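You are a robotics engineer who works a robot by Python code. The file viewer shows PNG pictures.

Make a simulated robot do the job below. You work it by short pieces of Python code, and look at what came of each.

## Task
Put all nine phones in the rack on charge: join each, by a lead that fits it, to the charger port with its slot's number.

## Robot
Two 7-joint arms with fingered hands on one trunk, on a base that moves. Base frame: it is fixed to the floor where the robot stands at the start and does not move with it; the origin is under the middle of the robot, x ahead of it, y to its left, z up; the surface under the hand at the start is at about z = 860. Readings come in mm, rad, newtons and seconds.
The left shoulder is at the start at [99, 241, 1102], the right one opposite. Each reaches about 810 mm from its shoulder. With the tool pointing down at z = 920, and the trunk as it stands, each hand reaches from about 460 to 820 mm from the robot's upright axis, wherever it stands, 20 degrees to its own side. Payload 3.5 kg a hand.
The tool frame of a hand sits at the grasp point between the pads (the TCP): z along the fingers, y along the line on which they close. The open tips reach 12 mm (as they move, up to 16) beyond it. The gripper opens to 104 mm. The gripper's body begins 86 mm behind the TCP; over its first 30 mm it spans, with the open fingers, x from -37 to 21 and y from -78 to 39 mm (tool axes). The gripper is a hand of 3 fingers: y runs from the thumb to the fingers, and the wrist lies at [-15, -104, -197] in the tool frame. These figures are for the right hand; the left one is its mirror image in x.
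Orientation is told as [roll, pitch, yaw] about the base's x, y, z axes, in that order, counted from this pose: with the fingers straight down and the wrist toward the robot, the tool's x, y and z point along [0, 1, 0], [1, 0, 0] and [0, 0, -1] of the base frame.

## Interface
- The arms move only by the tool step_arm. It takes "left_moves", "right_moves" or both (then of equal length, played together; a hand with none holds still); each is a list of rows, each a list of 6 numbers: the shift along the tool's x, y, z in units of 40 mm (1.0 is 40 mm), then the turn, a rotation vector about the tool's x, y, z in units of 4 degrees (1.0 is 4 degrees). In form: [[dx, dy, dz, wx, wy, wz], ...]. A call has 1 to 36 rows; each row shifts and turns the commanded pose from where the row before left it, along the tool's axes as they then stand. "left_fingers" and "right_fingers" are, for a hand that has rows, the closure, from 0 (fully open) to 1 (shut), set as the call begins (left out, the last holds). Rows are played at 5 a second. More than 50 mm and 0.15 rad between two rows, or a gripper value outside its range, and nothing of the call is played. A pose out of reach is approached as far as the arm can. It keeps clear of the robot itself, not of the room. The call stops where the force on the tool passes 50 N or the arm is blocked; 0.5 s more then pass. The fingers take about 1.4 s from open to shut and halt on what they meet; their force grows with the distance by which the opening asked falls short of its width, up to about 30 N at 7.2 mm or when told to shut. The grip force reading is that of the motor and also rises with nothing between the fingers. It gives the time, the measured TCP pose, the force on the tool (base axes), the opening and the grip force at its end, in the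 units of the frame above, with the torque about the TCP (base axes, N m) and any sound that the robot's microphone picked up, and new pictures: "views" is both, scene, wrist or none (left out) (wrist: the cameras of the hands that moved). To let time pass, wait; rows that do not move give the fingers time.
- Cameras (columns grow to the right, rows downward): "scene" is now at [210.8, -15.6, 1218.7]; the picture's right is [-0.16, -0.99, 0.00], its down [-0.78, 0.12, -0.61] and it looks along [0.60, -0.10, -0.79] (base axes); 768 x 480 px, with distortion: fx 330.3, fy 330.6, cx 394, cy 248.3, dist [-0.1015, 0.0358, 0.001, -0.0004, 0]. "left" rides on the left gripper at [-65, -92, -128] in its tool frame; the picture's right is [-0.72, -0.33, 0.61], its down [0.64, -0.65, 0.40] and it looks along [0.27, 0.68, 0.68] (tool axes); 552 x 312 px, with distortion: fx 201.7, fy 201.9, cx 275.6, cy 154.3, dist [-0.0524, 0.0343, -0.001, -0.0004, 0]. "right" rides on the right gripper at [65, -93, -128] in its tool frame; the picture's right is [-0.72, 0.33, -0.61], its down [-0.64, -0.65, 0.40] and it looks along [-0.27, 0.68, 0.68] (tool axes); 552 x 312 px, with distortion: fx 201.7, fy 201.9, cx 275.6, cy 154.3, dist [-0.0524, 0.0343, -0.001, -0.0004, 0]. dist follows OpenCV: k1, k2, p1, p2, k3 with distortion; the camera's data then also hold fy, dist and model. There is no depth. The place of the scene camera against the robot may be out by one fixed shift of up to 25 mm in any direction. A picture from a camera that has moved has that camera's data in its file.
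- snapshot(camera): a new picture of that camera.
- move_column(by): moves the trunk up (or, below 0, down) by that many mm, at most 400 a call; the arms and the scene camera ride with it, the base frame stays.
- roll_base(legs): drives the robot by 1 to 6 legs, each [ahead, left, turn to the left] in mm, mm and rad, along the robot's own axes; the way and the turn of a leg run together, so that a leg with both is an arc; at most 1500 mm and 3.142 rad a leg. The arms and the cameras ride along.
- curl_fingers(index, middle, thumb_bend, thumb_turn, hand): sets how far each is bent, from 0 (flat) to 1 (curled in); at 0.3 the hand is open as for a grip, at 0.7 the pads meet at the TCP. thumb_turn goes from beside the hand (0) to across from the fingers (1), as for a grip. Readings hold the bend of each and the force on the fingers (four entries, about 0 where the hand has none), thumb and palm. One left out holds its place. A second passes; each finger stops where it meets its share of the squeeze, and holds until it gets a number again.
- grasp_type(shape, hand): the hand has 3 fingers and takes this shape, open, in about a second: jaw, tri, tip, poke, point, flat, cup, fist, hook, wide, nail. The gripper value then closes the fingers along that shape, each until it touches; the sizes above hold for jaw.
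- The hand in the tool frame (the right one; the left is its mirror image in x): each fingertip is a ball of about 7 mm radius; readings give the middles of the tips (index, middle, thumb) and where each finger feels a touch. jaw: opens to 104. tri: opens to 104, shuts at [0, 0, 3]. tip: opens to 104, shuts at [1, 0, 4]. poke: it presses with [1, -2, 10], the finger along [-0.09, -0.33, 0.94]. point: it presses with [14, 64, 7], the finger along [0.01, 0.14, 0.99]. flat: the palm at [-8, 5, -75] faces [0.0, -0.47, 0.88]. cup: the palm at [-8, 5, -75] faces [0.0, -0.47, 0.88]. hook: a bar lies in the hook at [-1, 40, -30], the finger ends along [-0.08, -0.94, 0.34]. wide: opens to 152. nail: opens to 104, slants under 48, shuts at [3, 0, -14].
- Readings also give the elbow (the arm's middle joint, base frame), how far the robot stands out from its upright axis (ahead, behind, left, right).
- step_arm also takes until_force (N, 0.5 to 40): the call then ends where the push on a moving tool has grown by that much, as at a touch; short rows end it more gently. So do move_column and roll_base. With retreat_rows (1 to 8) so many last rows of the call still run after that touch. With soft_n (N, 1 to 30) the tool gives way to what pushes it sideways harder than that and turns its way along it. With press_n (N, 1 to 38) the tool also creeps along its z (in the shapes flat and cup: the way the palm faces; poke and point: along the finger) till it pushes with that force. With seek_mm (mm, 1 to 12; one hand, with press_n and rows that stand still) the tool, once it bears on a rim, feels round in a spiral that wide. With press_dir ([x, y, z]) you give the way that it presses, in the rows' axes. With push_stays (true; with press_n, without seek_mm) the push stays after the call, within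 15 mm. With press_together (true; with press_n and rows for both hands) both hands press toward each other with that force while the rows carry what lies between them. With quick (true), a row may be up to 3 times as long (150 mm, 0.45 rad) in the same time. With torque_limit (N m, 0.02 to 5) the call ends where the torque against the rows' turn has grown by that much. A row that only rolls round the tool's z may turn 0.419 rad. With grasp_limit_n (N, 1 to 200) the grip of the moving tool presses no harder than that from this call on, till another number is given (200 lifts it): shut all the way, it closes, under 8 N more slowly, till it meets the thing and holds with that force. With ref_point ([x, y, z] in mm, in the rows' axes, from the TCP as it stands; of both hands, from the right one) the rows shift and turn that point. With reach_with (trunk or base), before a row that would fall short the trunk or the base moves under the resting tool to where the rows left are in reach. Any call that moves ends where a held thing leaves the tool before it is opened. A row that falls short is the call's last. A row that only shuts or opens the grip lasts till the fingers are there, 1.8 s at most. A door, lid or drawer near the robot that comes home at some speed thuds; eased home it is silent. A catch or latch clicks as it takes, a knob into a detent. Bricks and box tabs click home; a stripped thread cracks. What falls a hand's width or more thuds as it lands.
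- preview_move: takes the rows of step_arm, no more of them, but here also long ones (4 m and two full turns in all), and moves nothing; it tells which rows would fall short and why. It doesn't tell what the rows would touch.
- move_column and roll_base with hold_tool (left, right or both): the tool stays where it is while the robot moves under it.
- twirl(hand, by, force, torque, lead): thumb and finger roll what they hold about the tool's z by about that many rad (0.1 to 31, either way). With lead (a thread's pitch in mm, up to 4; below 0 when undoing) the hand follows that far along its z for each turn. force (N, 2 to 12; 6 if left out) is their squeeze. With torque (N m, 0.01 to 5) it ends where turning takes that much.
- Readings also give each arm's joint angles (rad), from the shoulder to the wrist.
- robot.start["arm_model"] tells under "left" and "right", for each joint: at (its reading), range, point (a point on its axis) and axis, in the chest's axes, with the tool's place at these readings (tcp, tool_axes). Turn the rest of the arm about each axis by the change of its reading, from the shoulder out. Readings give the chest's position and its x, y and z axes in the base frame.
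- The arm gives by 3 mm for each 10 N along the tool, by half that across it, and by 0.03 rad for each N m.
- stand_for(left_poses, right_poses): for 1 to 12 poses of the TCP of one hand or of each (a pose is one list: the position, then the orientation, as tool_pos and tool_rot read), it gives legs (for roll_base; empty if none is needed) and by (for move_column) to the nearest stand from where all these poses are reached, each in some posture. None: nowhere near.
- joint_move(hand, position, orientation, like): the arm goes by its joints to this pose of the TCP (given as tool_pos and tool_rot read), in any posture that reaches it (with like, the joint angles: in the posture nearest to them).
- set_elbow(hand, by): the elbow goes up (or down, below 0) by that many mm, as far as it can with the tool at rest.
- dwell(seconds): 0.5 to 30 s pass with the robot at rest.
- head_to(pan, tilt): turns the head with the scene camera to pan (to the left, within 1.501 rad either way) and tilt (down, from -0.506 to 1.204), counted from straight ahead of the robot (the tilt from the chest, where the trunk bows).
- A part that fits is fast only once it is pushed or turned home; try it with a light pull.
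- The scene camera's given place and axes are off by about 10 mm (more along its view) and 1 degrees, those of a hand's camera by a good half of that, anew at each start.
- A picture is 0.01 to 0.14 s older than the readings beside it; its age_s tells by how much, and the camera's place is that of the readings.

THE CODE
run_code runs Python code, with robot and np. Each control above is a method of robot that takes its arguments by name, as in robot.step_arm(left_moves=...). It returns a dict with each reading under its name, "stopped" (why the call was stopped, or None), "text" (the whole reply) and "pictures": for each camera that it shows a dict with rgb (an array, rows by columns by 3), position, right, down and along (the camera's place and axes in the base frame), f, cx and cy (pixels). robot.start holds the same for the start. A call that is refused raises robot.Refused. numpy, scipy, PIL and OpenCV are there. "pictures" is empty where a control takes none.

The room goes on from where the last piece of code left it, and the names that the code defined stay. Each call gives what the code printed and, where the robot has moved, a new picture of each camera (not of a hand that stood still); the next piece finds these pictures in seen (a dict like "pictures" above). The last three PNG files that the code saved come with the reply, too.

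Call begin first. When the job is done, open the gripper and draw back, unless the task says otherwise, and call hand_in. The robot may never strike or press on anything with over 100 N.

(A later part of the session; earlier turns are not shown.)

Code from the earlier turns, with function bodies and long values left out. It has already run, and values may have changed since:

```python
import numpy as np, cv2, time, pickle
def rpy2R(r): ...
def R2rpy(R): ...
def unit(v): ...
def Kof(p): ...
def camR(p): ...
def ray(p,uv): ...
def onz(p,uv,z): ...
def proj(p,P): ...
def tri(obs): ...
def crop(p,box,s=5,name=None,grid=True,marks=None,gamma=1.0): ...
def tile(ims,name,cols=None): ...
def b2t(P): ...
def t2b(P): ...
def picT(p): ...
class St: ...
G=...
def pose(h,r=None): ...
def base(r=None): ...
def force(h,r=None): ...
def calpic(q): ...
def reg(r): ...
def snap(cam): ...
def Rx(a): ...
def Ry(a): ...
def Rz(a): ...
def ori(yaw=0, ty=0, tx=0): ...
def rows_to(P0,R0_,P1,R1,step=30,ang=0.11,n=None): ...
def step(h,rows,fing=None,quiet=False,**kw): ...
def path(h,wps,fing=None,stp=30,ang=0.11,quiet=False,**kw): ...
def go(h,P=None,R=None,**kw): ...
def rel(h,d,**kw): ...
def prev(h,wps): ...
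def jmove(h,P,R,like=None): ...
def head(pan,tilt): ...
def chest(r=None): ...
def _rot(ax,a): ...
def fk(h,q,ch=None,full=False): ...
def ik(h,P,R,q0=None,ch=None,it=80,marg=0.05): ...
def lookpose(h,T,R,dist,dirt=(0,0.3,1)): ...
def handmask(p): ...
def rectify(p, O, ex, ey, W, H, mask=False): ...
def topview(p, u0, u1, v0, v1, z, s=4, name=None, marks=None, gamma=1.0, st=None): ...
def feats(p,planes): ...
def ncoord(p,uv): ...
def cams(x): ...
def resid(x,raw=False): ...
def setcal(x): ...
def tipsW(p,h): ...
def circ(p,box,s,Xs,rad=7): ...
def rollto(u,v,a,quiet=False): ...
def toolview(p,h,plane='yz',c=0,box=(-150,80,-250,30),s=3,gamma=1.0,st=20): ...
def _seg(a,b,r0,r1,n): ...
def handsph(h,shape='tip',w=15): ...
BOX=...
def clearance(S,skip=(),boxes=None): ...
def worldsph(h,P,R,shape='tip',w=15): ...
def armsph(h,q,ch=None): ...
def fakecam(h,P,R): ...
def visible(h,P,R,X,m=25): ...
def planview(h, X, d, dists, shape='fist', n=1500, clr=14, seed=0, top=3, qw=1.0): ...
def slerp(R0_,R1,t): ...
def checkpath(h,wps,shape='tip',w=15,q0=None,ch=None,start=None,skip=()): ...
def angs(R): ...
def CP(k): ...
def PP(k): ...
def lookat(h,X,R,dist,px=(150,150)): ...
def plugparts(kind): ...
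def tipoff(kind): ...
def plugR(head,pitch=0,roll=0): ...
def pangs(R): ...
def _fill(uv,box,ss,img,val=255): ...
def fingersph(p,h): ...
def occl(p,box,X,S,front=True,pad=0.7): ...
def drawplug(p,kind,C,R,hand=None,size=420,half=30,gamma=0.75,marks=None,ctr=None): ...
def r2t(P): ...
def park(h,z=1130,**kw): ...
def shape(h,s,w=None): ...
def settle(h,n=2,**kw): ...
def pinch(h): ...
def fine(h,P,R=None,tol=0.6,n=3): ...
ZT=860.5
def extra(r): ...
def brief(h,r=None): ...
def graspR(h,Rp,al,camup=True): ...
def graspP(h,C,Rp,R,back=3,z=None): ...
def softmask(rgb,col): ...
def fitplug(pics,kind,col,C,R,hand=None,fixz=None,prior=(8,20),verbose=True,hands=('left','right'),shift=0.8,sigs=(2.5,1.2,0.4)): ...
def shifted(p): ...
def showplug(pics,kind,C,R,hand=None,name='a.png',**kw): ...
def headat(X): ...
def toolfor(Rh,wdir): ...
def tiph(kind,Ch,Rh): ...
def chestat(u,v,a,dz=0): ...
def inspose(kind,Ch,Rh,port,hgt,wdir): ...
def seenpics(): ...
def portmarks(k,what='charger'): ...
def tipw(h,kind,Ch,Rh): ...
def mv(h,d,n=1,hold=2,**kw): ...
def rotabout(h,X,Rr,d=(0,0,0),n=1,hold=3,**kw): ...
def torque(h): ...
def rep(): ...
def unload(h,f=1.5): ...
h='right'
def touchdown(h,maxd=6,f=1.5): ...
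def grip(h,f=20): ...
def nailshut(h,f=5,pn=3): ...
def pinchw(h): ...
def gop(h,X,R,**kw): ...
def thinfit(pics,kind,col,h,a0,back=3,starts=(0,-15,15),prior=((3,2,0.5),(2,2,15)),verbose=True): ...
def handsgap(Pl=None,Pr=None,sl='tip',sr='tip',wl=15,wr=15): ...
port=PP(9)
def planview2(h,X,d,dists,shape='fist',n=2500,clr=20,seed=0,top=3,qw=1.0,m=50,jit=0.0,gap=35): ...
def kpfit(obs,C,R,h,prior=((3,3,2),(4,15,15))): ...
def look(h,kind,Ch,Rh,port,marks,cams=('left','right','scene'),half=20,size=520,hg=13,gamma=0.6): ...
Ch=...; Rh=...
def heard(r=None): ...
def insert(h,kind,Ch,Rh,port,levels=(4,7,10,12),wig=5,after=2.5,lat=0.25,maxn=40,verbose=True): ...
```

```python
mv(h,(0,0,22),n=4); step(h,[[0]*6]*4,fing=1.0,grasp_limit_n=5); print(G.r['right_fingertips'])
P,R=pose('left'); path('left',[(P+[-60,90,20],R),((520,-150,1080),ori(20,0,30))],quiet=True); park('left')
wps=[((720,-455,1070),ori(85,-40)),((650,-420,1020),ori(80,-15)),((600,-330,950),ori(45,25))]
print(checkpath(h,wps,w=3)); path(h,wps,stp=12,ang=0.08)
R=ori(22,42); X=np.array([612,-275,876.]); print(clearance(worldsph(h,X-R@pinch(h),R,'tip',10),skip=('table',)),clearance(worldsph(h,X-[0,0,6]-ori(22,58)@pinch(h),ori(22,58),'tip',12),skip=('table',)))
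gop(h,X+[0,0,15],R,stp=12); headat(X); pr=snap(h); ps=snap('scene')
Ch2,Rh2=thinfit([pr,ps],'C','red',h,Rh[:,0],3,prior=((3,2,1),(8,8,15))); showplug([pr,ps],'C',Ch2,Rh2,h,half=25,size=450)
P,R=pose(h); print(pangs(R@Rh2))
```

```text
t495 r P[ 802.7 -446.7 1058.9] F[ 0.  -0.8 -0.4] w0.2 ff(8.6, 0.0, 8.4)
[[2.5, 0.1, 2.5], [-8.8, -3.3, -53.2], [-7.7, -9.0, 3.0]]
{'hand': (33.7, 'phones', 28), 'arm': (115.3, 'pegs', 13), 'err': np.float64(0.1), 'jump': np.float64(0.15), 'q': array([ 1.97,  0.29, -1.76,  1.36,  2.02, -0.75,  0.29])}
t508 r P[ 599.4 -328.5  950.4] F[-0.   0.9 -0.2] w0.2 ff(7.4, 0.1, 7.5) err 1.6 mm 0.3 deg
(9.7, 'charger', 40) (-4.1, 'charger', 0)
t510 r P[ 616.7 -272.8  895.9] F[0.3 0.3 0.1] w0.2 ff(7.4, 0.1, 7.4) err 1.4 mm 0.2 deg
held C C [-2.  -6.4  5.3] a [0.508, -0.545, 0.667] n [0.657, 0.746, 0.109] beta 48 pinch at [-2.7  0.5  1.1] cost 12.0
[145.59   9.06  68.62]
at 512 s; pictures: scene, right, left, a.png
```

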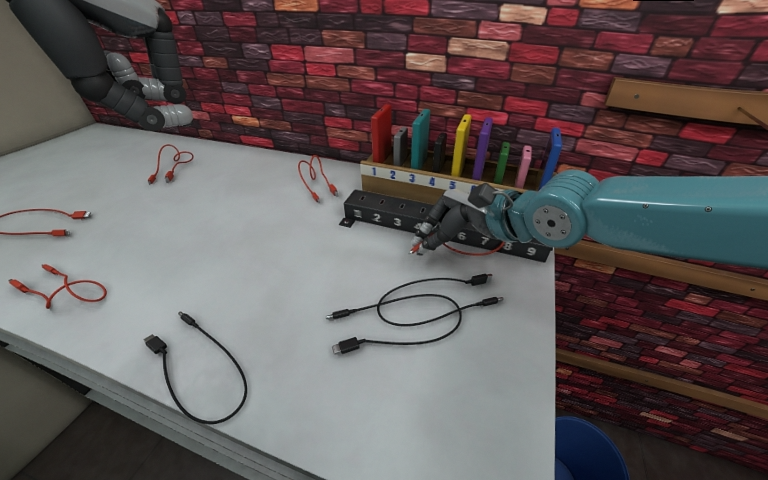

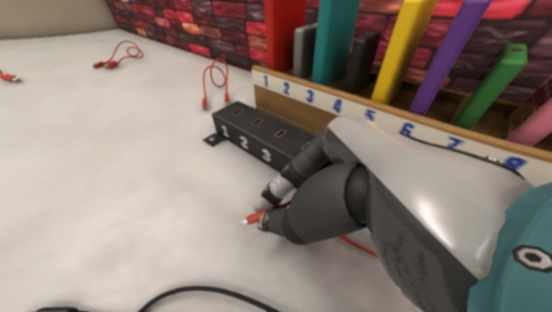

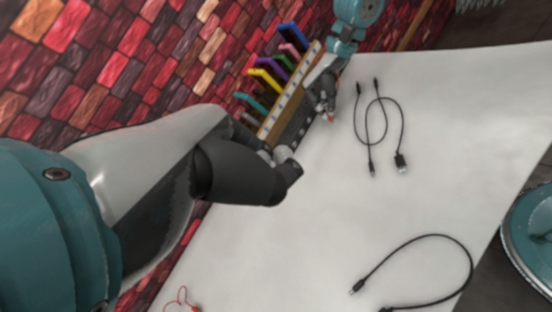

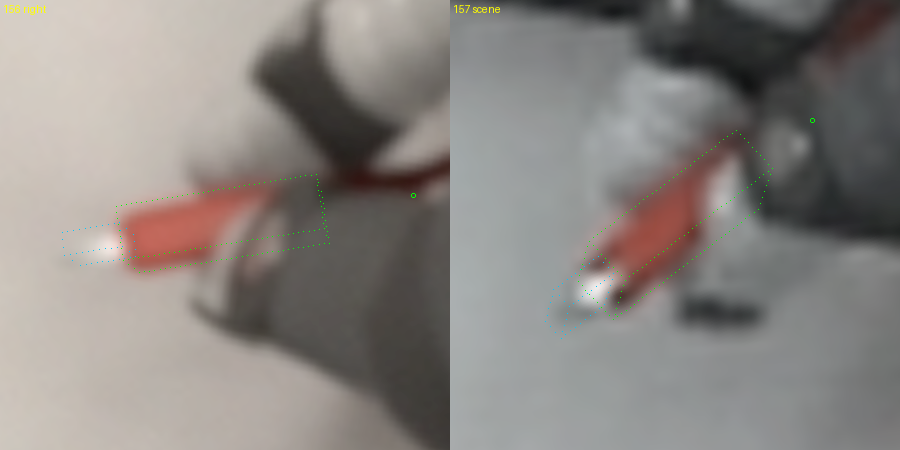

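```python
R=ori(-5,35); X=np.array([606,-262,876.])
gop(h,X+[0,0,10],R,stp=8,ang=0.08,quiet=True); gop(h,X,R,stp=4,until_force=3,quiet=True); touchdown2=None
for i in range(8):
    if force(h)[2]>1.8: break
    mv(h,(0,0,-1),hold=3)
print(brief(h),pinchw(h))
step(h,[[0]*6]*2,fing=1-10/103.,quiet=True); step(h,[[0]*6]*2,fing=1-18/103.); mv(h,(0,0,10),n=3)
pr=snap(h); ps=snap('scene')
X=pinchw(h)*[1,1,0]+[0,3,867]
CC,RC=fitplug([pr,ps],'C','red',X,plugR(112,4,80),fixz=ZT,prior=(6,(20,4,20))); showplug([pr,ps],'C',CC,RC,half=30,size=450)
```

```text
t520 r P[ 609.5 -262.6  876.4] F[0.  0.  2.9] w0.2 ff(8.5, 0.0, 11.3) [ 606.04 -263.18  872.47]
t523 r P[ 611.  -262.7  875.8] F[-0.1 -0.7 -0.2] w19.2 ff(0.1, 0.0, 0.0)
fit C [ 606.  -262.2  871.8] angs [102.7  24.9  60.3] cost 85.9 sh [ 0.1  0.8 -0.  -0.9]
at 524 s; pictures: scene, right, a.png
```

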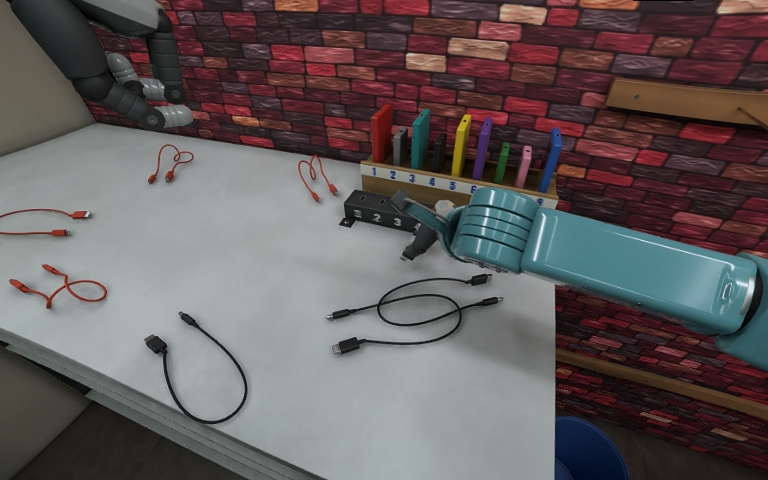

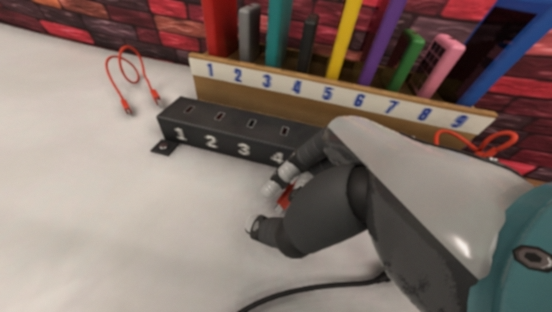

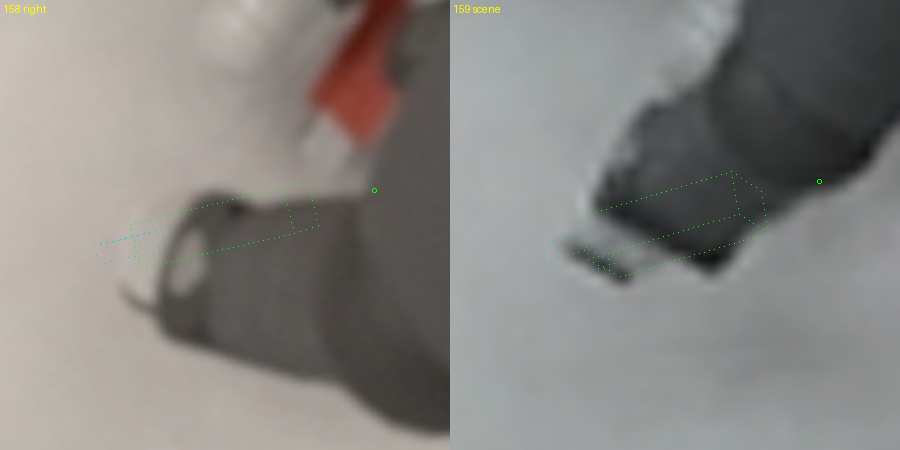

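```python
rel(h,(-15,10,60),stp=8,quiet=True)
R=ori(0,10,0); P=lookat('right',(640,-300,865),R,210,(170,140)); P[2]=max(P[2],945); go(h,P,R,quiet=True); settle(h)
p1=snap(h); park(h); headat((660,-350,880)); ps=snap('scene')
tile([topview(p,560,800,-490,-220,864,s=2.5) for p in (p1,ps)],'a.png')
```

```text
at 534 s; pictures: scene, right, a.png
```

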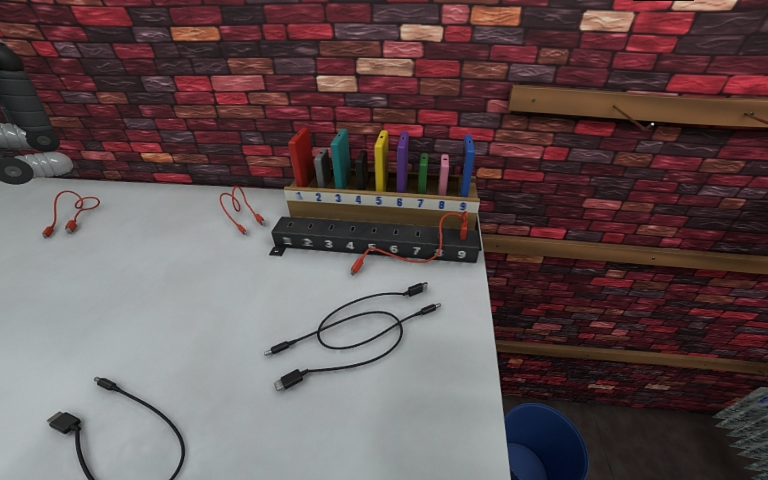

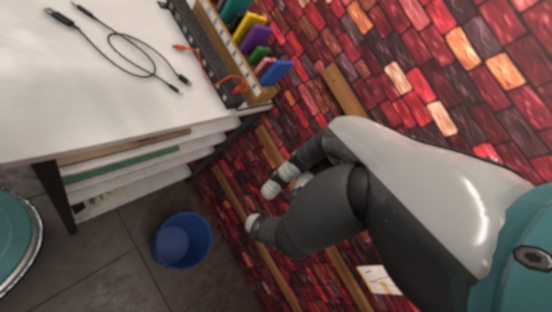

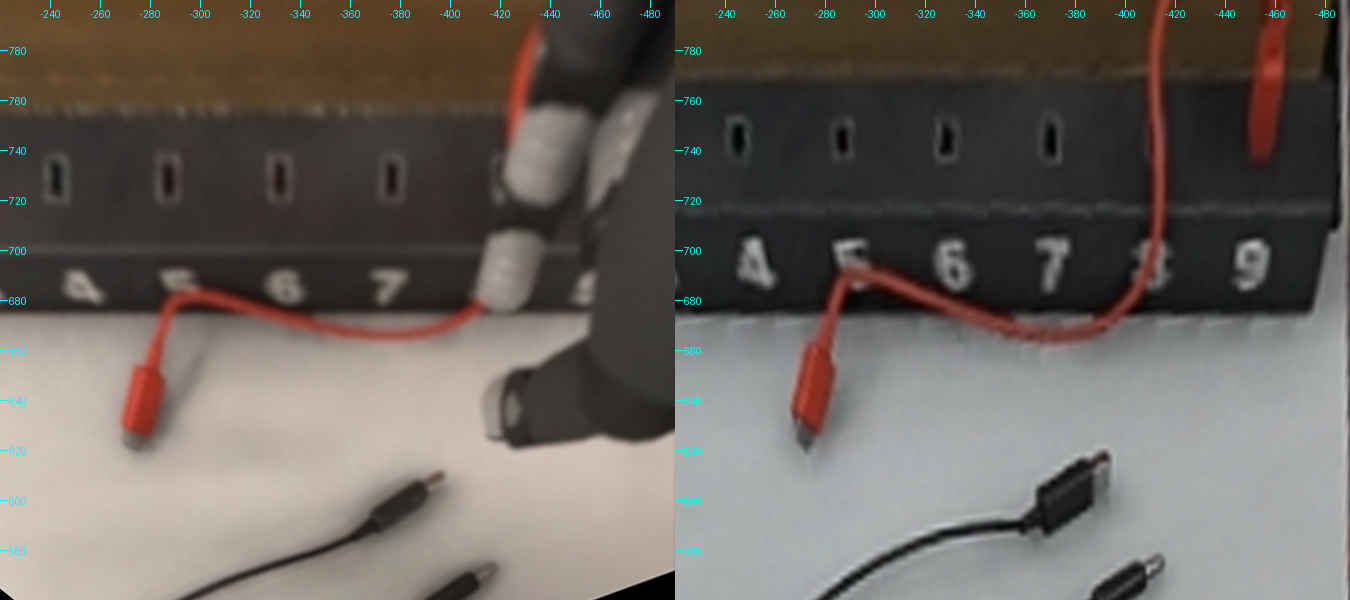

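```python
X=np.array([632,-277,870.]); vs=[]
for R,px in [(ori(60,0,10),(190,130)),(ori(0,30,15),(170,130))]:
    P=lookat('right',X,R,200,px); P[2]=max(P[2],935); c=checkpath(h,[(P+[0,0,40],R),(P,R)]); print(P,c['hand'],c['err'])
    if c['hand'][0]>12 and c['err']<3: path(h,[(P+[0,0,40],R),(P,R)],quiet=True); settle(h); vs.append(snap(h))
def multifit(pics,kind,col,X,hd,pit=0,rolls=(0,45,90,135),**kw):
    best=None
    for roll in rolls:
        C_,R_=fitplug(pics,kind,col,X,plugR(hd,pit,roll),**kw)
        if best is None or G.cost<best[0]: best=(G.cost,C_,R_,G.shift)
    G.cost,C_,R_,G.shift=best; return C_,R_
CC,RC=multifit(vs+[p1,ps],'C','red',X,172,25,fixz=ZT)
showplug(vs+[p1,ps],'C',CC,RC,half=25,size=400)
```

```text
[ 693.92 -342.05  935.  ] (21.1, 'phones', 0) 7.3
[ 620.5 -379.9  935. ] (45.3, 'charger', 28) 0.0
fit C [ 637.4 -277.6  869. ] angs [153.9  22.4  -4.3] cost 42.3 sh [-0.4  0.4  0.7  0.6 -0.5 -1.1]
fit C [ 636.4 -278.4  870.4] angs [152.1  24.9   4.3] cost 41.9 sh [-0.2  0.1  0.6  0.3 -0.8 -1.3]
fit C [ 635.4 -278.8  872.1] angs [153.4  23.3 118.1] cost 35.2 sh [ 0.3  0.   0.9  0.3 -0.7 -1. ]
fit C [ 635.9 -279.1  872.6] angs [151.9  25.9 115. ] cost 34.1 sh [ 0.1  0.2  0.4  0.6 -0.9 -0.6]
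at 538 s; pictures: scene, right, a.png
```

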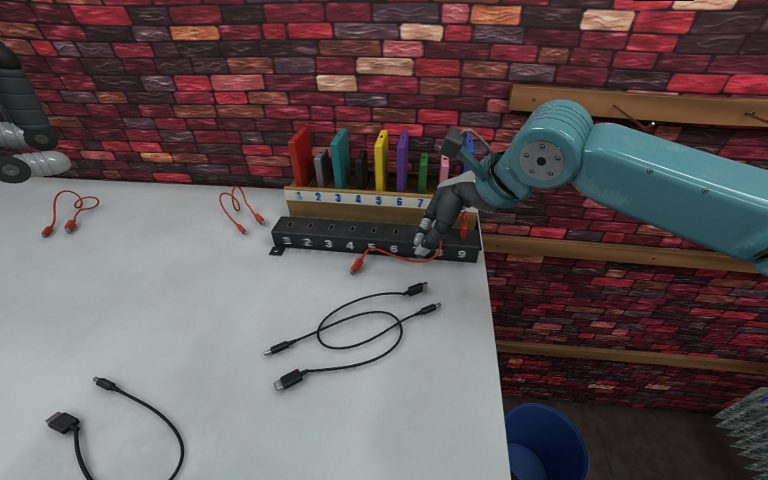

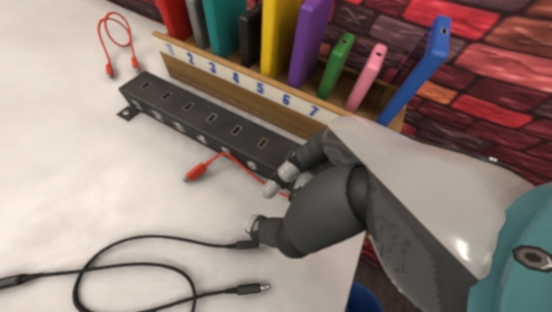

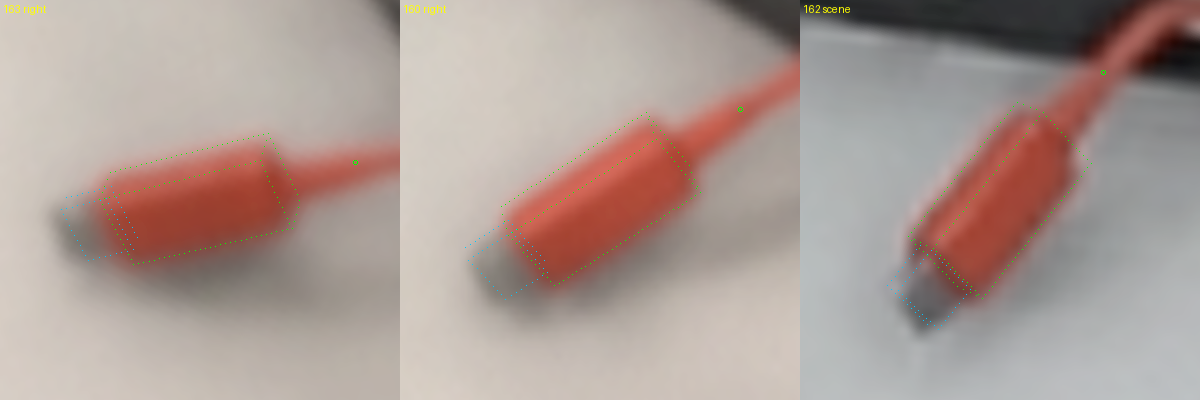

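```python
lib12=r'''
def thinR(h,Rp,beta,sg=1,droll=0):
    # y along sg*n; plug axis in the tool = cos(beta) z + sin(beta) (camera side)
    Rp=Rp@Rx(droll); a=Rp[:,0]; y=sg*Rp[:,2]; b=np.radians(beta)*(1 if h=='right' else -1); e=np.cross(y,a)
    z=np.cos(b)*a-np.sin(b)*e; return np.c_[np.cross(y,z),y,z]
def tipsph(h,P,R,w):
    S=np.array([[1,w/2+6,4,7.5],[0,-w/2-7,3,9.]]); return np.r_[worldsph(h,P,R,'tip',w),np.c_[P+S[:,:3]@R.T,S[:,3]]]
'''
open('lib12.py','w').write(lib12); exec(lib12)
for sg in (1,-1):
  for dr in (0,-12,-25):
    for be in (25,32,40,48):
        R=thinR(h,RC,be,sg,dr); P=CC-3*RC[:,0]-R@[0.5,0,3.7]
        if abs(angs(R)[0]-62)<70: print(sg,dr,be,angs(R).round(0),clearance(tipsph(h,P,R,16),skip=('table',)),clearance(tipsph(h,P,R,16),boxes={'t':BOX['table']}),round(ik(h,P,R,None,chestat(35,-330,0.4))[1]))
```

```text
1 0 25 [34. 34. 27.] (-19.7, 'charger', 40) (0.7, 't', 46) 0
1 0 32 [38. 27. 25.] (-15.9, 'charger', 40) (0.6, 't', 46) 0
1 0 40 [42. 20. 24.] (-12.1, 'charger', 40) (0.5, 't', 46) 0
1 0 48 [45. 13. 23.] (-8.9, 'charger', 40) (0.5, 't', 46) 0
1 -12 25 [47. 38. 15.] (-13.4, 'charger', 40) (3.2, 't', 46) 0
1 -12 32 [49. 31. 14.] (-9.3, 'charger', 40) (3.1, 't', 46) 0
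1 -12 40 [51. 23. 13.] (-5.2, 'charger', 40) (3.0, 't', 46) 0
1 -12 48 [53. 15. 12.] (-1.7, 'charger', 40) (2.9, 't', 46) 0
1 -25 25 [62. 39.  0.] (-6.6, 'charger', 40) (4.7, 't', 47) 0
1 -25 32 [62. 32.  0.] (-2.4, 'charger', 40) (4.8, 't', 47) 0
1 -25 40 [62. 24.  0.] (1.9, 'charger', 40) (4.9, 't', 47) 0
1 -25 48 [62. 16.  0.] (5.7, 'charger', 40) (5.0, 't', 47) 0
-1 0 32 [130. -67. -99.] (-70.9, 'rack', 12) (-118.3, 't', 15) 251
-1 0 40 [ 112.  -65. -116.] (-65.0, 'rack', 12) (-134.9, 't', 15) 334
-1 0 48 [  97.  -60. -129.] (-56.4, 'rack', 12) (-149.8, 't', 15) 450
-1 -12 32 [ 121.  -77. -115.] (-76.6, 'rack', 12) (-108.6, 't', 15) 262
-1 -12 40 [  96.  -72. -138.] (-73.0, 'rack', 12) (-125.8, 't', 15) 277
-1 -12 48 [  83.  -66. -150.] (-59.8, 'phones', 12) (-141.1, 't', 15) 295
-1 -25 32 [  62.  -84. -180.] (-80.4, 'rack', 12) (-91.4, 't', 15) 270
-1 -25 40 [  62.  -76. -180.] (-79.0, 'rack', 12) (-108.8, 't', 15) 296
-1 -25 48 [  62.  -68. -180.] (-68.5, 'phones', 12) (-124.3, 't', 15) 320
at 538 s; pictures: none, as the robot has not moved
```

```python
rel(h,(-80,0,60),quiet=True); rollto(35,-350,0.2); shape(h,'tip',17)
R=thinR(h,RC,46,1,-25); P=CC-2.5*RC[:,0]-R@pinch(h)
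wps=[(P+[-30,0,70],R),(P+[-3,0,25],R),(P,R)]; print(checkpath(h,wps,w=17,skip=('table',)))
path(h,wps[:2],quiet=True); headat(CC); r=go(h,P,R,stp=6,until_force=3); pr0=snap(h); ps0=snap('scene')
C2,R2=fitplug([pr0,ps0],'C','red',CC,RC,fixz=ZT,prior=(3,6)); print('pinch in plug frame',R2.T@(pinchw(h)-C2))
showplug([pr0,ps0],'C',C2,R2,half=30,size=450,marks=[pinchw(h)])
```

```text
base [  38.64 -345.11    0.21] None
{'hand': (4.3, 'charger', 40), 'arm': (71.1, 'phones', 13), 'err': np.float64(0.3), 'jump': np.float64(0.24), 'q': array([ 1.58,  0.49, -1.33,  1.29,  1.72, -1.03, -0.09])}
t546 r P[ 636.6 -278.5  877.2] F[0.1 0.  1.5] w17.7 ff(0.0, 0.1, 0.0) err 2.9 mm 0.2 deg
fit C [ 635.7 -278.   872.3] angs [153.   26.8 115.7] cost 17.9 sh [ 0.  -0.1  0.1 -0.2]
pinch in plug frame [-1.14  1.22 -1.36]
at 546 s; pictures: scene, right, left, a.png
```

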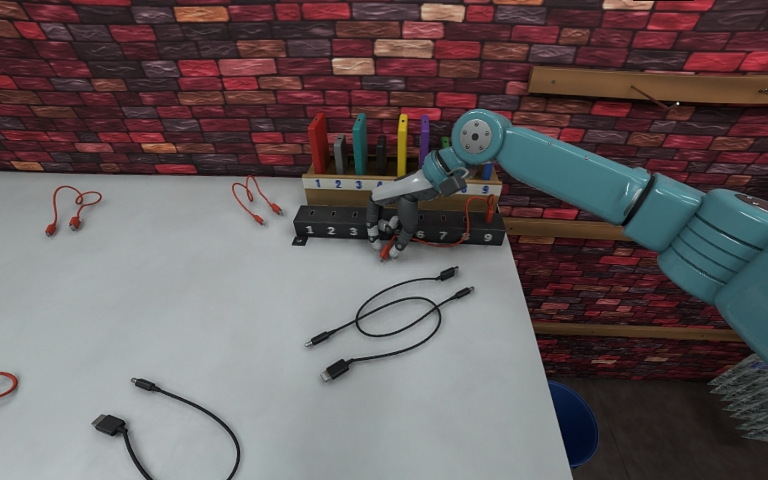

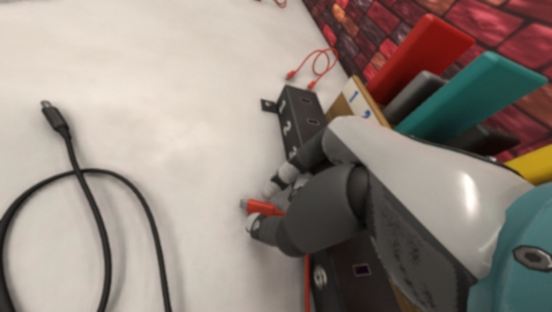

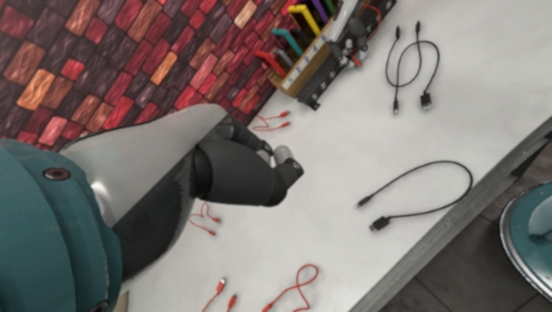

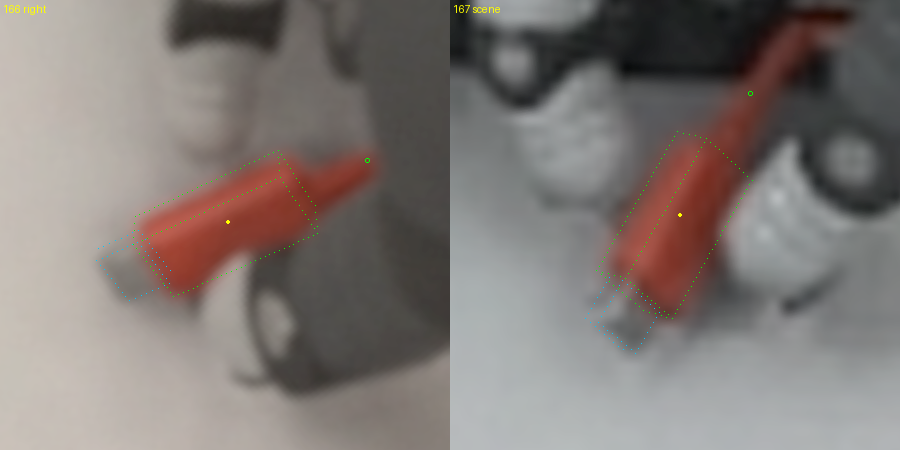

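```python
mv(h,(1.2,0.3,0.3))
step(h,[[0]*6]*3,fing=1.0,grasp_limit_n=4); print(G.r['right_fingertips'],G.r.get('right_touch'))
R=ori(15,35); gop(h,(625,-280,885),ori(50,20),stp=6,ang=0.08,quiet=True); gop(h,(603,-268,880),R,stp=8,ang=0.08)
pr=snap(h); ps=snap('scene'); print(G.r['right_fingertips'],G.r.get('right_touch'))
Ch,Rh=thinfit([pr,ps],'C','red',h,np.array([0.7,0,0.7]),2.5,prior=((3,2,1),(8,8,15))); showplug([pr,ps],'C',Ch,Rh,h,half=25,size=450)
P,R=pose(h); print(pangs(R@Rh))
for al in (55,60,65): R=ori(12,al); print(al,clearance(tipsph(h,np.array([603,-268,871])-R@pinch(h),R,6),skip=('table',)),clearance(worldsph(h,np.array([603,-268,871])-R@pinch(h),R)),checkpath(h,[(np.array([603,-268,871])-R@pinch(h),R)])['arm'])
```

```text
t548 r P[ 639.7 -277.5  878.9] F[ 0.7 -0.6  0. ] w4.0 ff(2.2, 0.1, 2.3)
[[1.3, 8.1, 4.4], [-8.5, -2.9, -51.7], [0.3, -11.6, 3.2]] [[1.5, 2.7, 4.2], None, [0.9, -4.6, 3.0]]
t552 r P[ 605.5 -273.2  882.4] F[0.4 0.7 0.9] w4.8 ff(2.3, 0.0, 2.2) err 2.9 mm 0.4 deg
[[1.3, 8.1, 4.4], [-9.1, -2.5, -52.8], [0.3, -11.6, 3.2]] [[1.6, 2.7, 3.8], None, [0.9, -3.7, 2.4]]
held C C [ 0.3 -2.2  7.1] a [0.725, -0.014, 0.688] n [0.032, 0.999, -0.013] beta 47 pinch at [-1.9  2.7  0.5] cost 9.9
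[106.17   8.6   88.34]
55 (18.2, 'charger', 0) (11.1, 'table', 28) (70.8, 'table', 13)
60 (16.0, 'charger', 0) (10.4, 'table', 28) (55.3, 'table', 13)
65 (15.3, 'charger', 0) (8.6, 'table', 40) (39.1, 'table', 13)
at 552 s; pictures: scene, right, a.png
```

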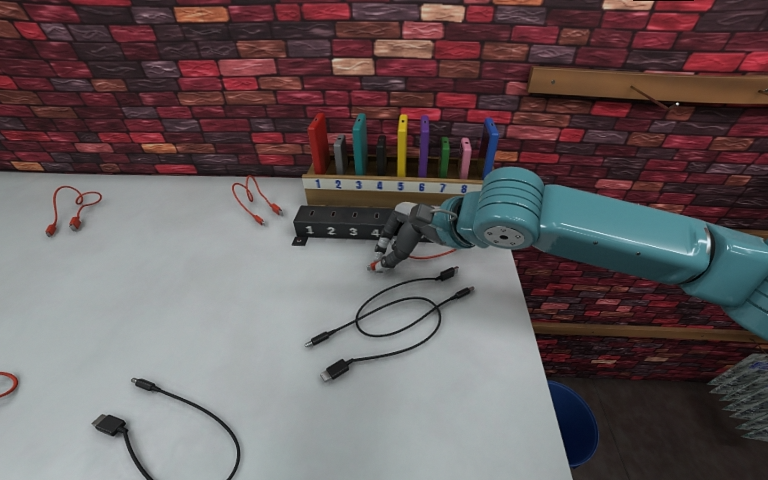

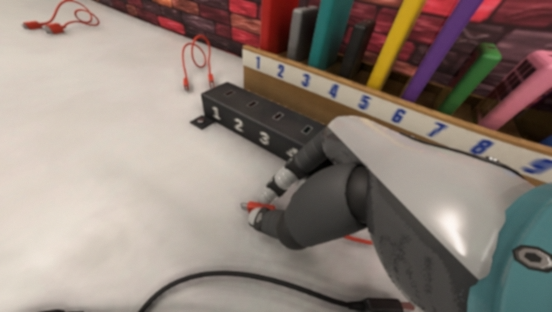

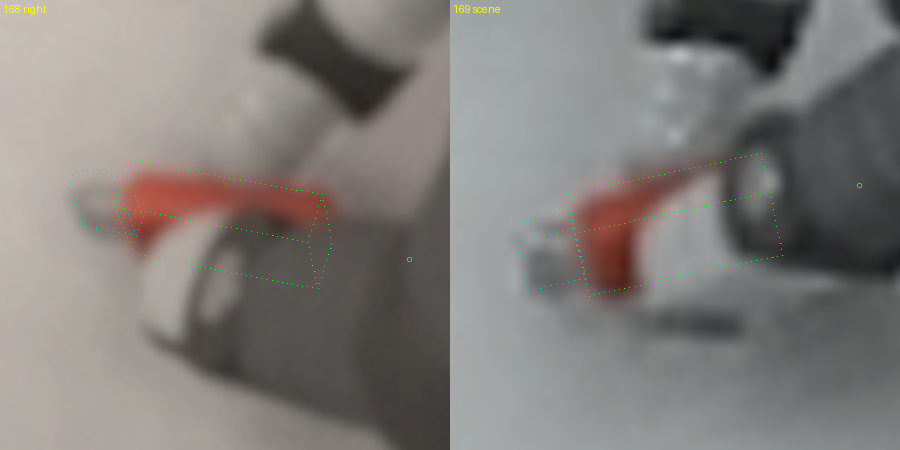

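```python
X=np.array([603,-268,874.])
gop(h,X,ori(12,42),stp=4,quiet=True); gop(h,X,ori(12,65),ang=0.06,until_force=3)
touchdown(h,5,2.0) if False else None
for i in range(6):
    if force(h)[2]>1.8 or pinchw(h)[2]<869.5: break
    mv(h,(0,0,-1),hold=3)
print(brief(h),pinchw(h),G.r.get('right_touch'))
mv(h,(0,0,20),n=4); step(h,[[0]*6]*3,fing=1.0,grasp_limit_n=8); print(G.r['right_fingertips'],G.r.get('right_touch'))
hp=[]
for X,R in [((600,-320,950),ori(25,35)),((600,-350,990),ori(85,10))]:
    gop(h,X,R,stp=12,ang=0.08,quiet=True); headat(X); hp.append(snap('scene'))
pr=snap(h); print(G.r.get('right_touch'))
Ch,Rh=thinfit(hp+[pr],'C','red',h,np.array([0.55,0,0.8]),1,prior=((3,2,1),(5,5,15))); showplug(hp+[pr],'C',Ch,Rh,h,half=25,size=450)
```

```text
t554 r P[ 603.7 -270.8  876.3] F[-0.4  0.2 -0.3] w4.9 ff(2.2, 0.0, 2.2) err 2.3 mm 0.3 deg
t560 r P[ 603.8 -271.   870.6] F[0.1 0.5 1.7] w4.9 ff(2.3, 0.0, 2.2) [ 601.33 -267.7   869.71] [[1.8, 3.3, 3.1], None, [1.3, -3.7, 3.0]]
t562 r P[ 604.6 -270.7  889.6] F[-0.3 -0.2  0.2] w3.1 ff(3.1, 0.0, 3.0)
[[1.3, 8.1, 4.4], [-8.6, -2.8, -53.9], [0.4, -10.2, 2.9]] [[1.5, 2.5, 4.2], None, [0.9, -3.8, 4.6]]
[[1.3, 3.2, 4.2], None, [0.7, -4.5, 3.6]]
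held C C [-0.2 -1.6  5.2] a [0.657, -0.052, 0.752] n [0.01, 0.998, 0.06] beta 41 pinch at [-0.5  1.8  0.4] cost 45.6
at 569 s; pictures: scene, right, a.png
```

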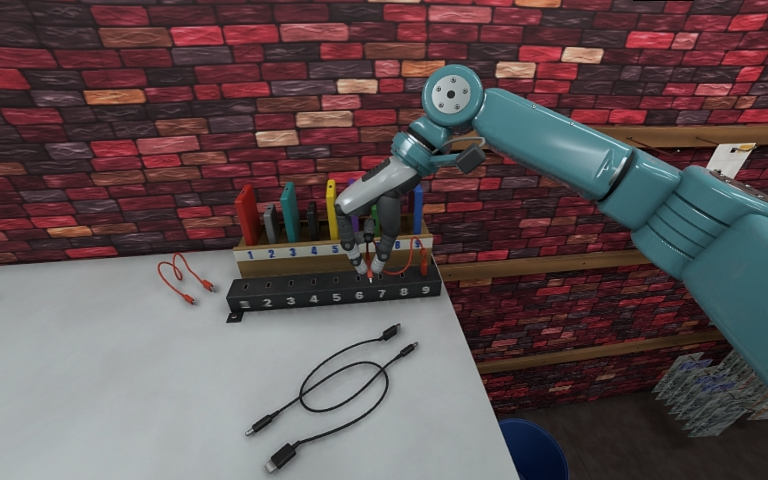

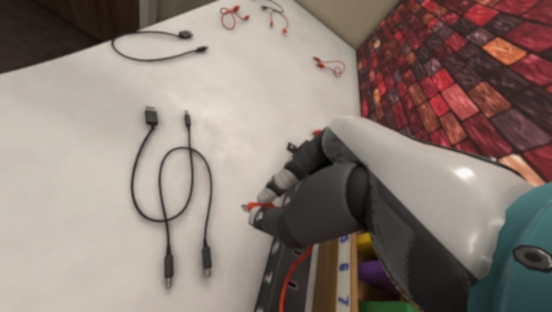

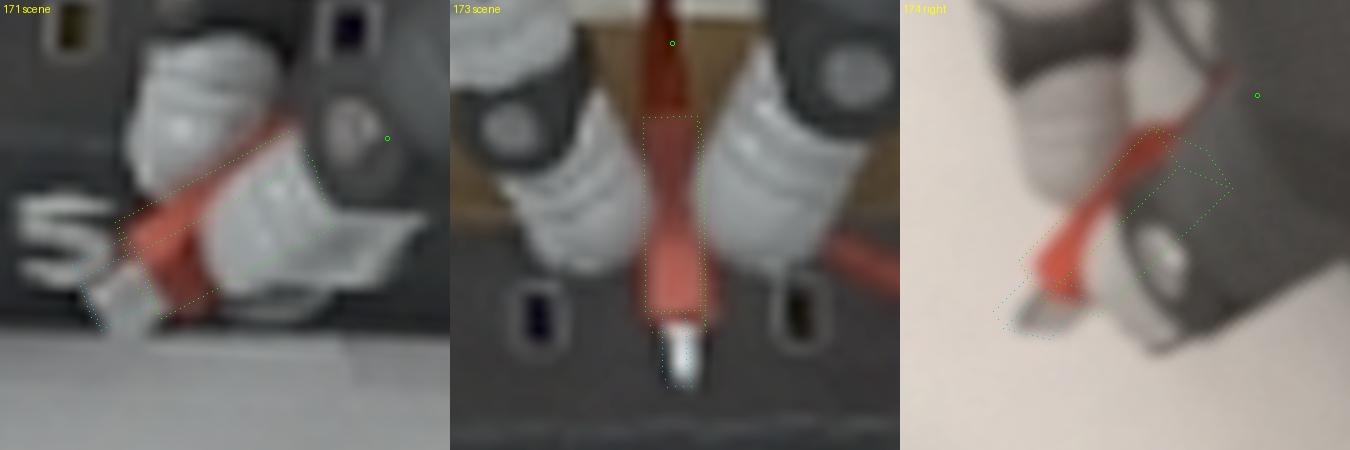

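```python
step(h,[[0]*6]*4,fing=1.0,grasp_limit_n=25); print(G.r['right_fingertips'],G.r.get('right_touch'))
Rh=Rh@Rz(4) if (Rh@Rz(4))[2,0]>Rh[2,0] else Rh@Rz(-4)
port=PP(9); P9,R9=inspose('C',Ch,Rh,port,10,(-1,0,0)); print(angs(R9))
OBS=(np.array([709.,-394,980]),ori(92.2,4.4,79.6))
for a in (0.0,0.1,0.2):
    for v in (-340,-380,-420):
        ch=chestat(38,v,a); q,e=ik(h,P9+[0,0,15],R9,None,ch,it=150); q2,e2=ik('left',*OBS,np.array([1.68,0.19,-1.19,0.67,1.91,-1.41,2.07]),ch,it=150); print(a,v,q[3].round(2),round(e),q2[3].round(2),round(e2))
```

```text
t570 r P[ 602.3 -349.3  993.9] F[-0.2  0.4  0. ] w2.7 ff(9.7, 0.0, 9.7)
[[1.1, 7.1, 3.7], [-9.0, -2.2, -58.2], [0.8, -8.9, 2.9]] [[1.1, 2.8, 3.5], None, [1.3, -3.8, 2.4]]
[ 89.3  -37.08  -3.88]
0.0 -340 0.52 0 0.55 0
0.0 -380 0.45 0 0.67 0
0.0 -420 0.2 1 0.73 0
0.1 -340 0.85 0 0.08 27
0.1 -380 0.83 0 0.08 15
0.1 -420 0.77 0 0.2 5
0.2 -340 1.05 0 0.34 72
0.2 -380 1.04 0 0.17 49
0.2 -420 1.01 0 0.12 35
at 570 s; pictures: scene
```

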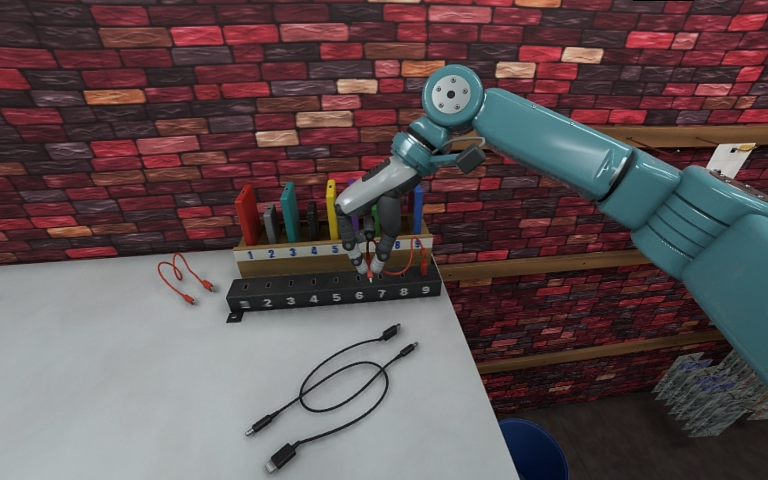

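```python
go(h,(640,-400,1030),ori(88,-10),stp=12,quiet=True)
b=base(); d=Rz(-np.degrees(b[2]))[:2,:2]@(np.array([38,-380])-b[:2])
r=reg(robot.roll_base(legs=[[float(d[0]),float(d[1]),0.],[0.,0.,float(0.04-b[2])]],hold_tool='right')); print(brief(h),base())
wps=[((710,-395,1080),R9),((790,-410,1085),R9),(P9+[0,0,15],R9),(P9,R9)]
print(checkpath(h,wps,w=3)); path(h,wps,stp=10,ang=0.08,until_force=3.5)
P,R=OBS; P=P+[-12,5,0]
wps=[((560,-200,1060),ori(40,0,40)),(P+[-50,80,20],R),(P,R)]
c=checkpath('left',wps,'fist'); print(c); assert c['err']<3 and c['hand'][0]>12
path('left',wps); headat(port)
pl,pr,ps=look(h,'C',Ch,Rh,port,portmarks(9,'phone'),half=22,hg=17)
```

```text
t575 r P[ 641.2 -401.9 1029.2] F[-0.1  0.3  0.2] w4.3 ff(10.3, 0.1, 10.2) [  39.93 -383.26    0.04]
{'hand': (27.6, 'phones', 28), 'arm': (107.6, 'pegs', 12), 'err': np.float64(0.1), 'jump': np.float64(0.22), 'q': array([ 1.88,  0.24, -1.16,  0.68,  1.73, -1.08, -1.39])}
t585 r P[ 799.1 -446.6 1056.8] F[-0.6  0.2 -0.6] w4.3 ff(10.3, 0.0, 10.5) err 2.7 mm 0.3 deg
{'hand': (37.5, 'rack', 37), 'arm': (79.7, 'phones', 13), 'err': np.float64(0.2), 'jump': np.float64(0.17), 'q': array([ 1.83,  0.18, -1.56,  0.72,  2.27, -1.29,  2.06])}
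t590 l P[ 694.6 -388.5  979.4] F[-0.8  0.3  0.8] w96.1 ff(0.1, 0.0, 0.1) err 2.5 mm 0.3 deg
ids [177, 178, 179] tip-port [-2.24 -0.3  10.92]
at 592 s; pictures: scene, right, left, a.png
```

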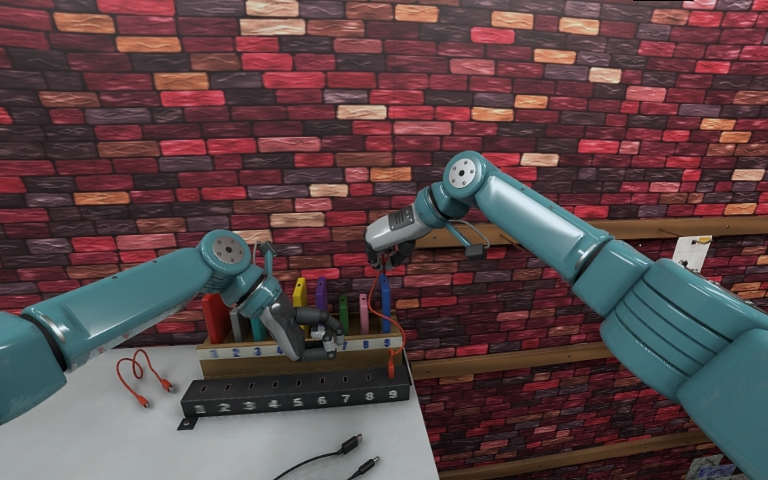

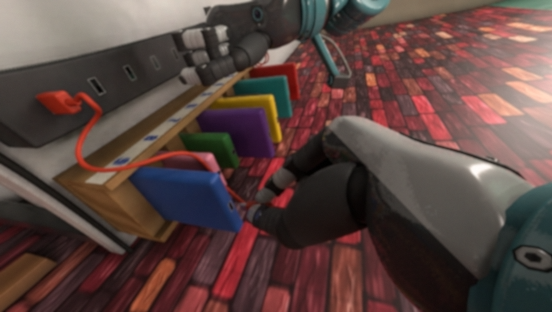

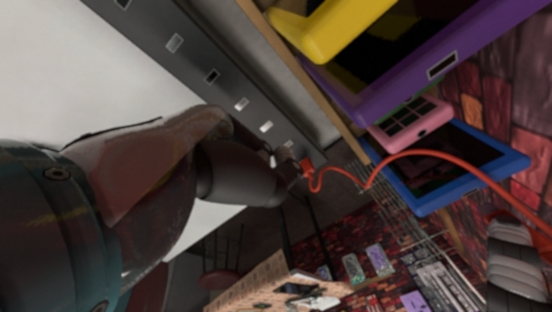

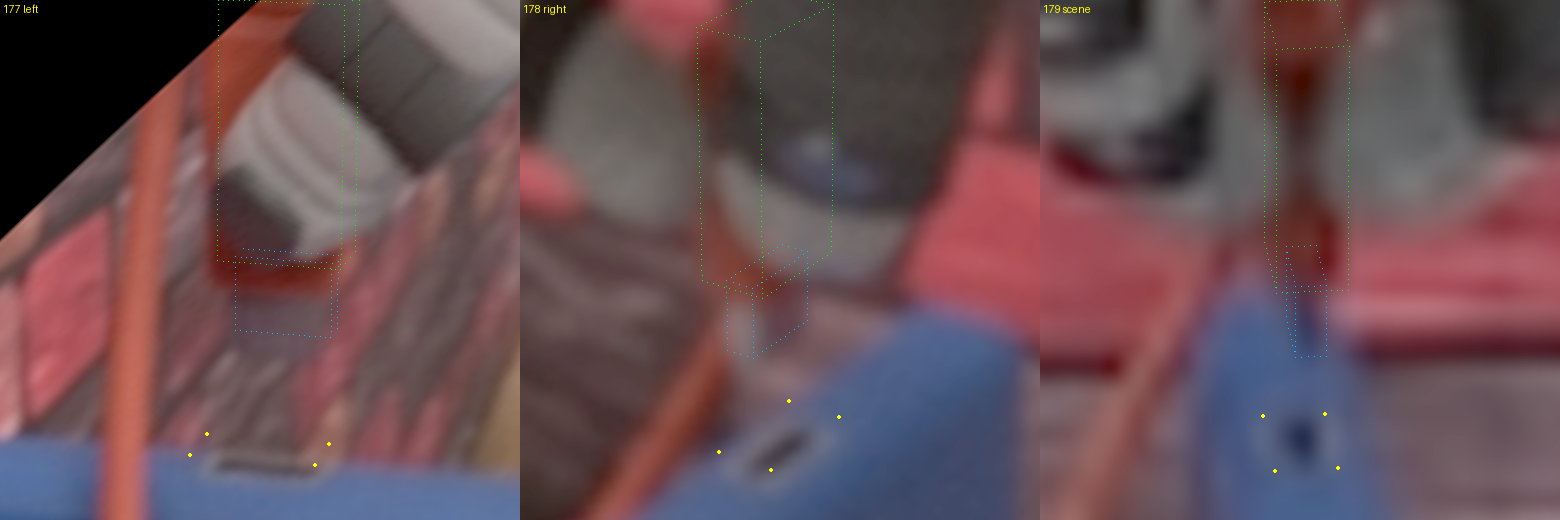

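```python
def push(h,Fmax,n=10,d=1.4,v=True):
    log=[]
    for i in range(n):
        mv(h,(0,0,-d),hold=3); F=force(h); t=np.array(G.r[h+'_fingertips']); hd=heard()
        log.append(f"z{pose(h)[0][2]:.1f} F({F[0]:.1f},{F[1]:.1f},{F[2]:.1f}) sk({t[2,0]-t[0,0]:.1f},{t[2,2]-t[0,2]:.1f})"+(str(hd) if hd else ''))
        if hd or F[2]>Fmax or abs(t[2,0]-t[0,0])>6 or G.r['stopped']: break
    if v: print(' | '.join(log), 'grip',G.r[h+'_finger forces'][0::4],G.r['stopped'] or '')
    return bool(hd)
mv(h,(0.8,0,-8),n=3); push(h,5)
pl,pr,ps=look(h,'C',Ch,Rh,port,portmarks(9,'phone'))
```

```text
z1046.0 F(0.0,0.3,0.9) sk(0.2,-1.8) | z1045.3 F(-1.3,-0.6,1.7) sk(0.2,-1.8) | z1044.5 F(-0.0,0.1,1.6) sk(1.2,-1.5) | z1044.0 F(-0.7,-0.4,3.8) sk(0.0,-1.6) | z1042.9 F(-1.5,0.4,3.0) sk(0.0,-1.6) | z1042.4 F(-2.0,-0.2,5.5) sk(0.0,-1.6) grip [24.7, 25.2] 
ids [180, 181, 182] tip-port [-2.26 -0.88 -3.17]
at 599 s; pictures: scene, right, a.png
```

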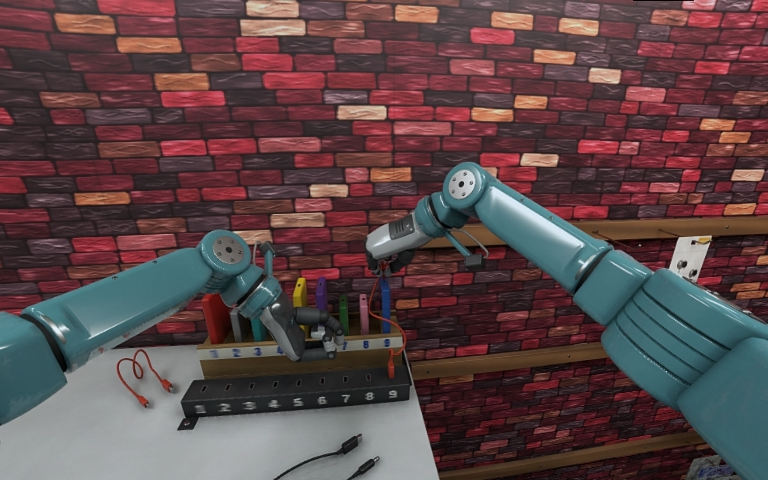

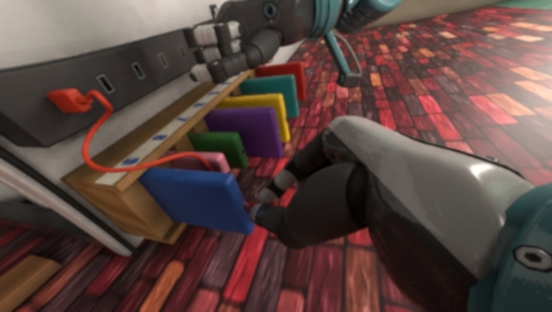

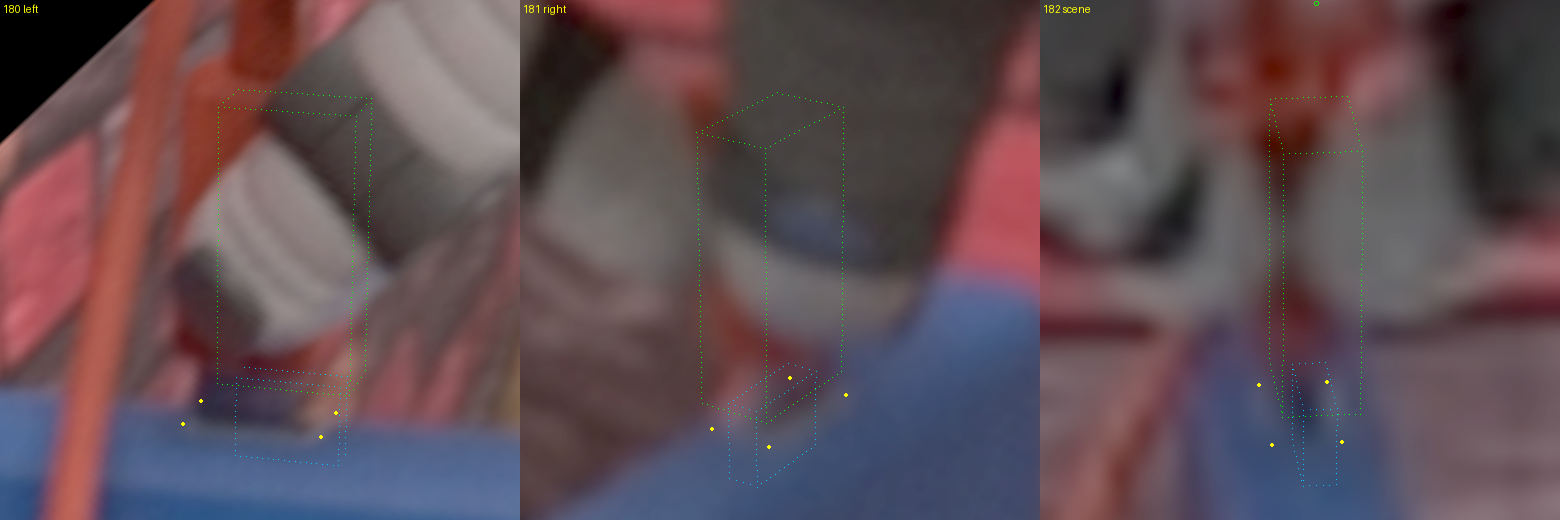

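```python
def wiggle(h,X,seq=(4,-8,4)):
    log=[]
    for a in seq:
        F0=force(h)[2]; rotabout(h,X,Rz(a),n=int(abs(a)/2.5+.6)); F=force(h); hd=heard()
        log.append(f"w{a:+} z{pose(h)[0][2]:.1f} F({F[0]:.1f},{F[1]:.1f},{F[2]:.1f})"+(str(hd) if hd else ''))
        if hd or F[2]<F0-2.2: break
    print(' | '.join(log)); return bool(hd)
mv(h,(-0.5,0,0))
ok=wiggle(h,port) or push(h,8,5) or wiggle(h,port) or push(h,11,5)
pl,pr,ps=look(h,'C',Ch,Rh,port,portmarks(9,'phone'))
```

```text
w+4 z1042.5 F(0.4,-0.8,4.5) | w-8 z1043.5 F(-0.8,0.3,3.0) | w+4 z1041.6 F(0.7,0.3,2.4)
z1042.1 F(-0.6,0.4,4.7) sk(-2.7,-2.1) | z1041.7 F(-1.0,-0.7,6.9) sk(-2.7,-2.1) | z1041.4 F(-2.6,0.1,7.5) sk(-2.7,-2.1) | z1040.9 F(-1.9,-0.3,8.0) sk(-0.7,-2.9) | z1040.6 F(-2.9,0.2,8.7) sk(-0.7,-2.9) grip [24.8, 26.1] 
w+4 z1040.3 F(-1.8,0.3,8.7) | w-8 z1039.5 F(-2.3,0.4,10.9) | w+4 z1039.7 F(-0.9,-0.2,7.9)
z1039.3 F(-2.3,-0.6,10.4) sk(-0.6,-3.1) | z1037.1 F(-2.3,0.2,10.5) sk(-1.2,-2.0) | z1036.9 F(-3.1,-1.1,12.6) sk(-1.2,-2.0) grip [23.7, 25.1] 
ids [183, 184, 185] tip-port [-3.47  1.06 -8.66]
at 614 s; pictures: scene, right, a.png
```

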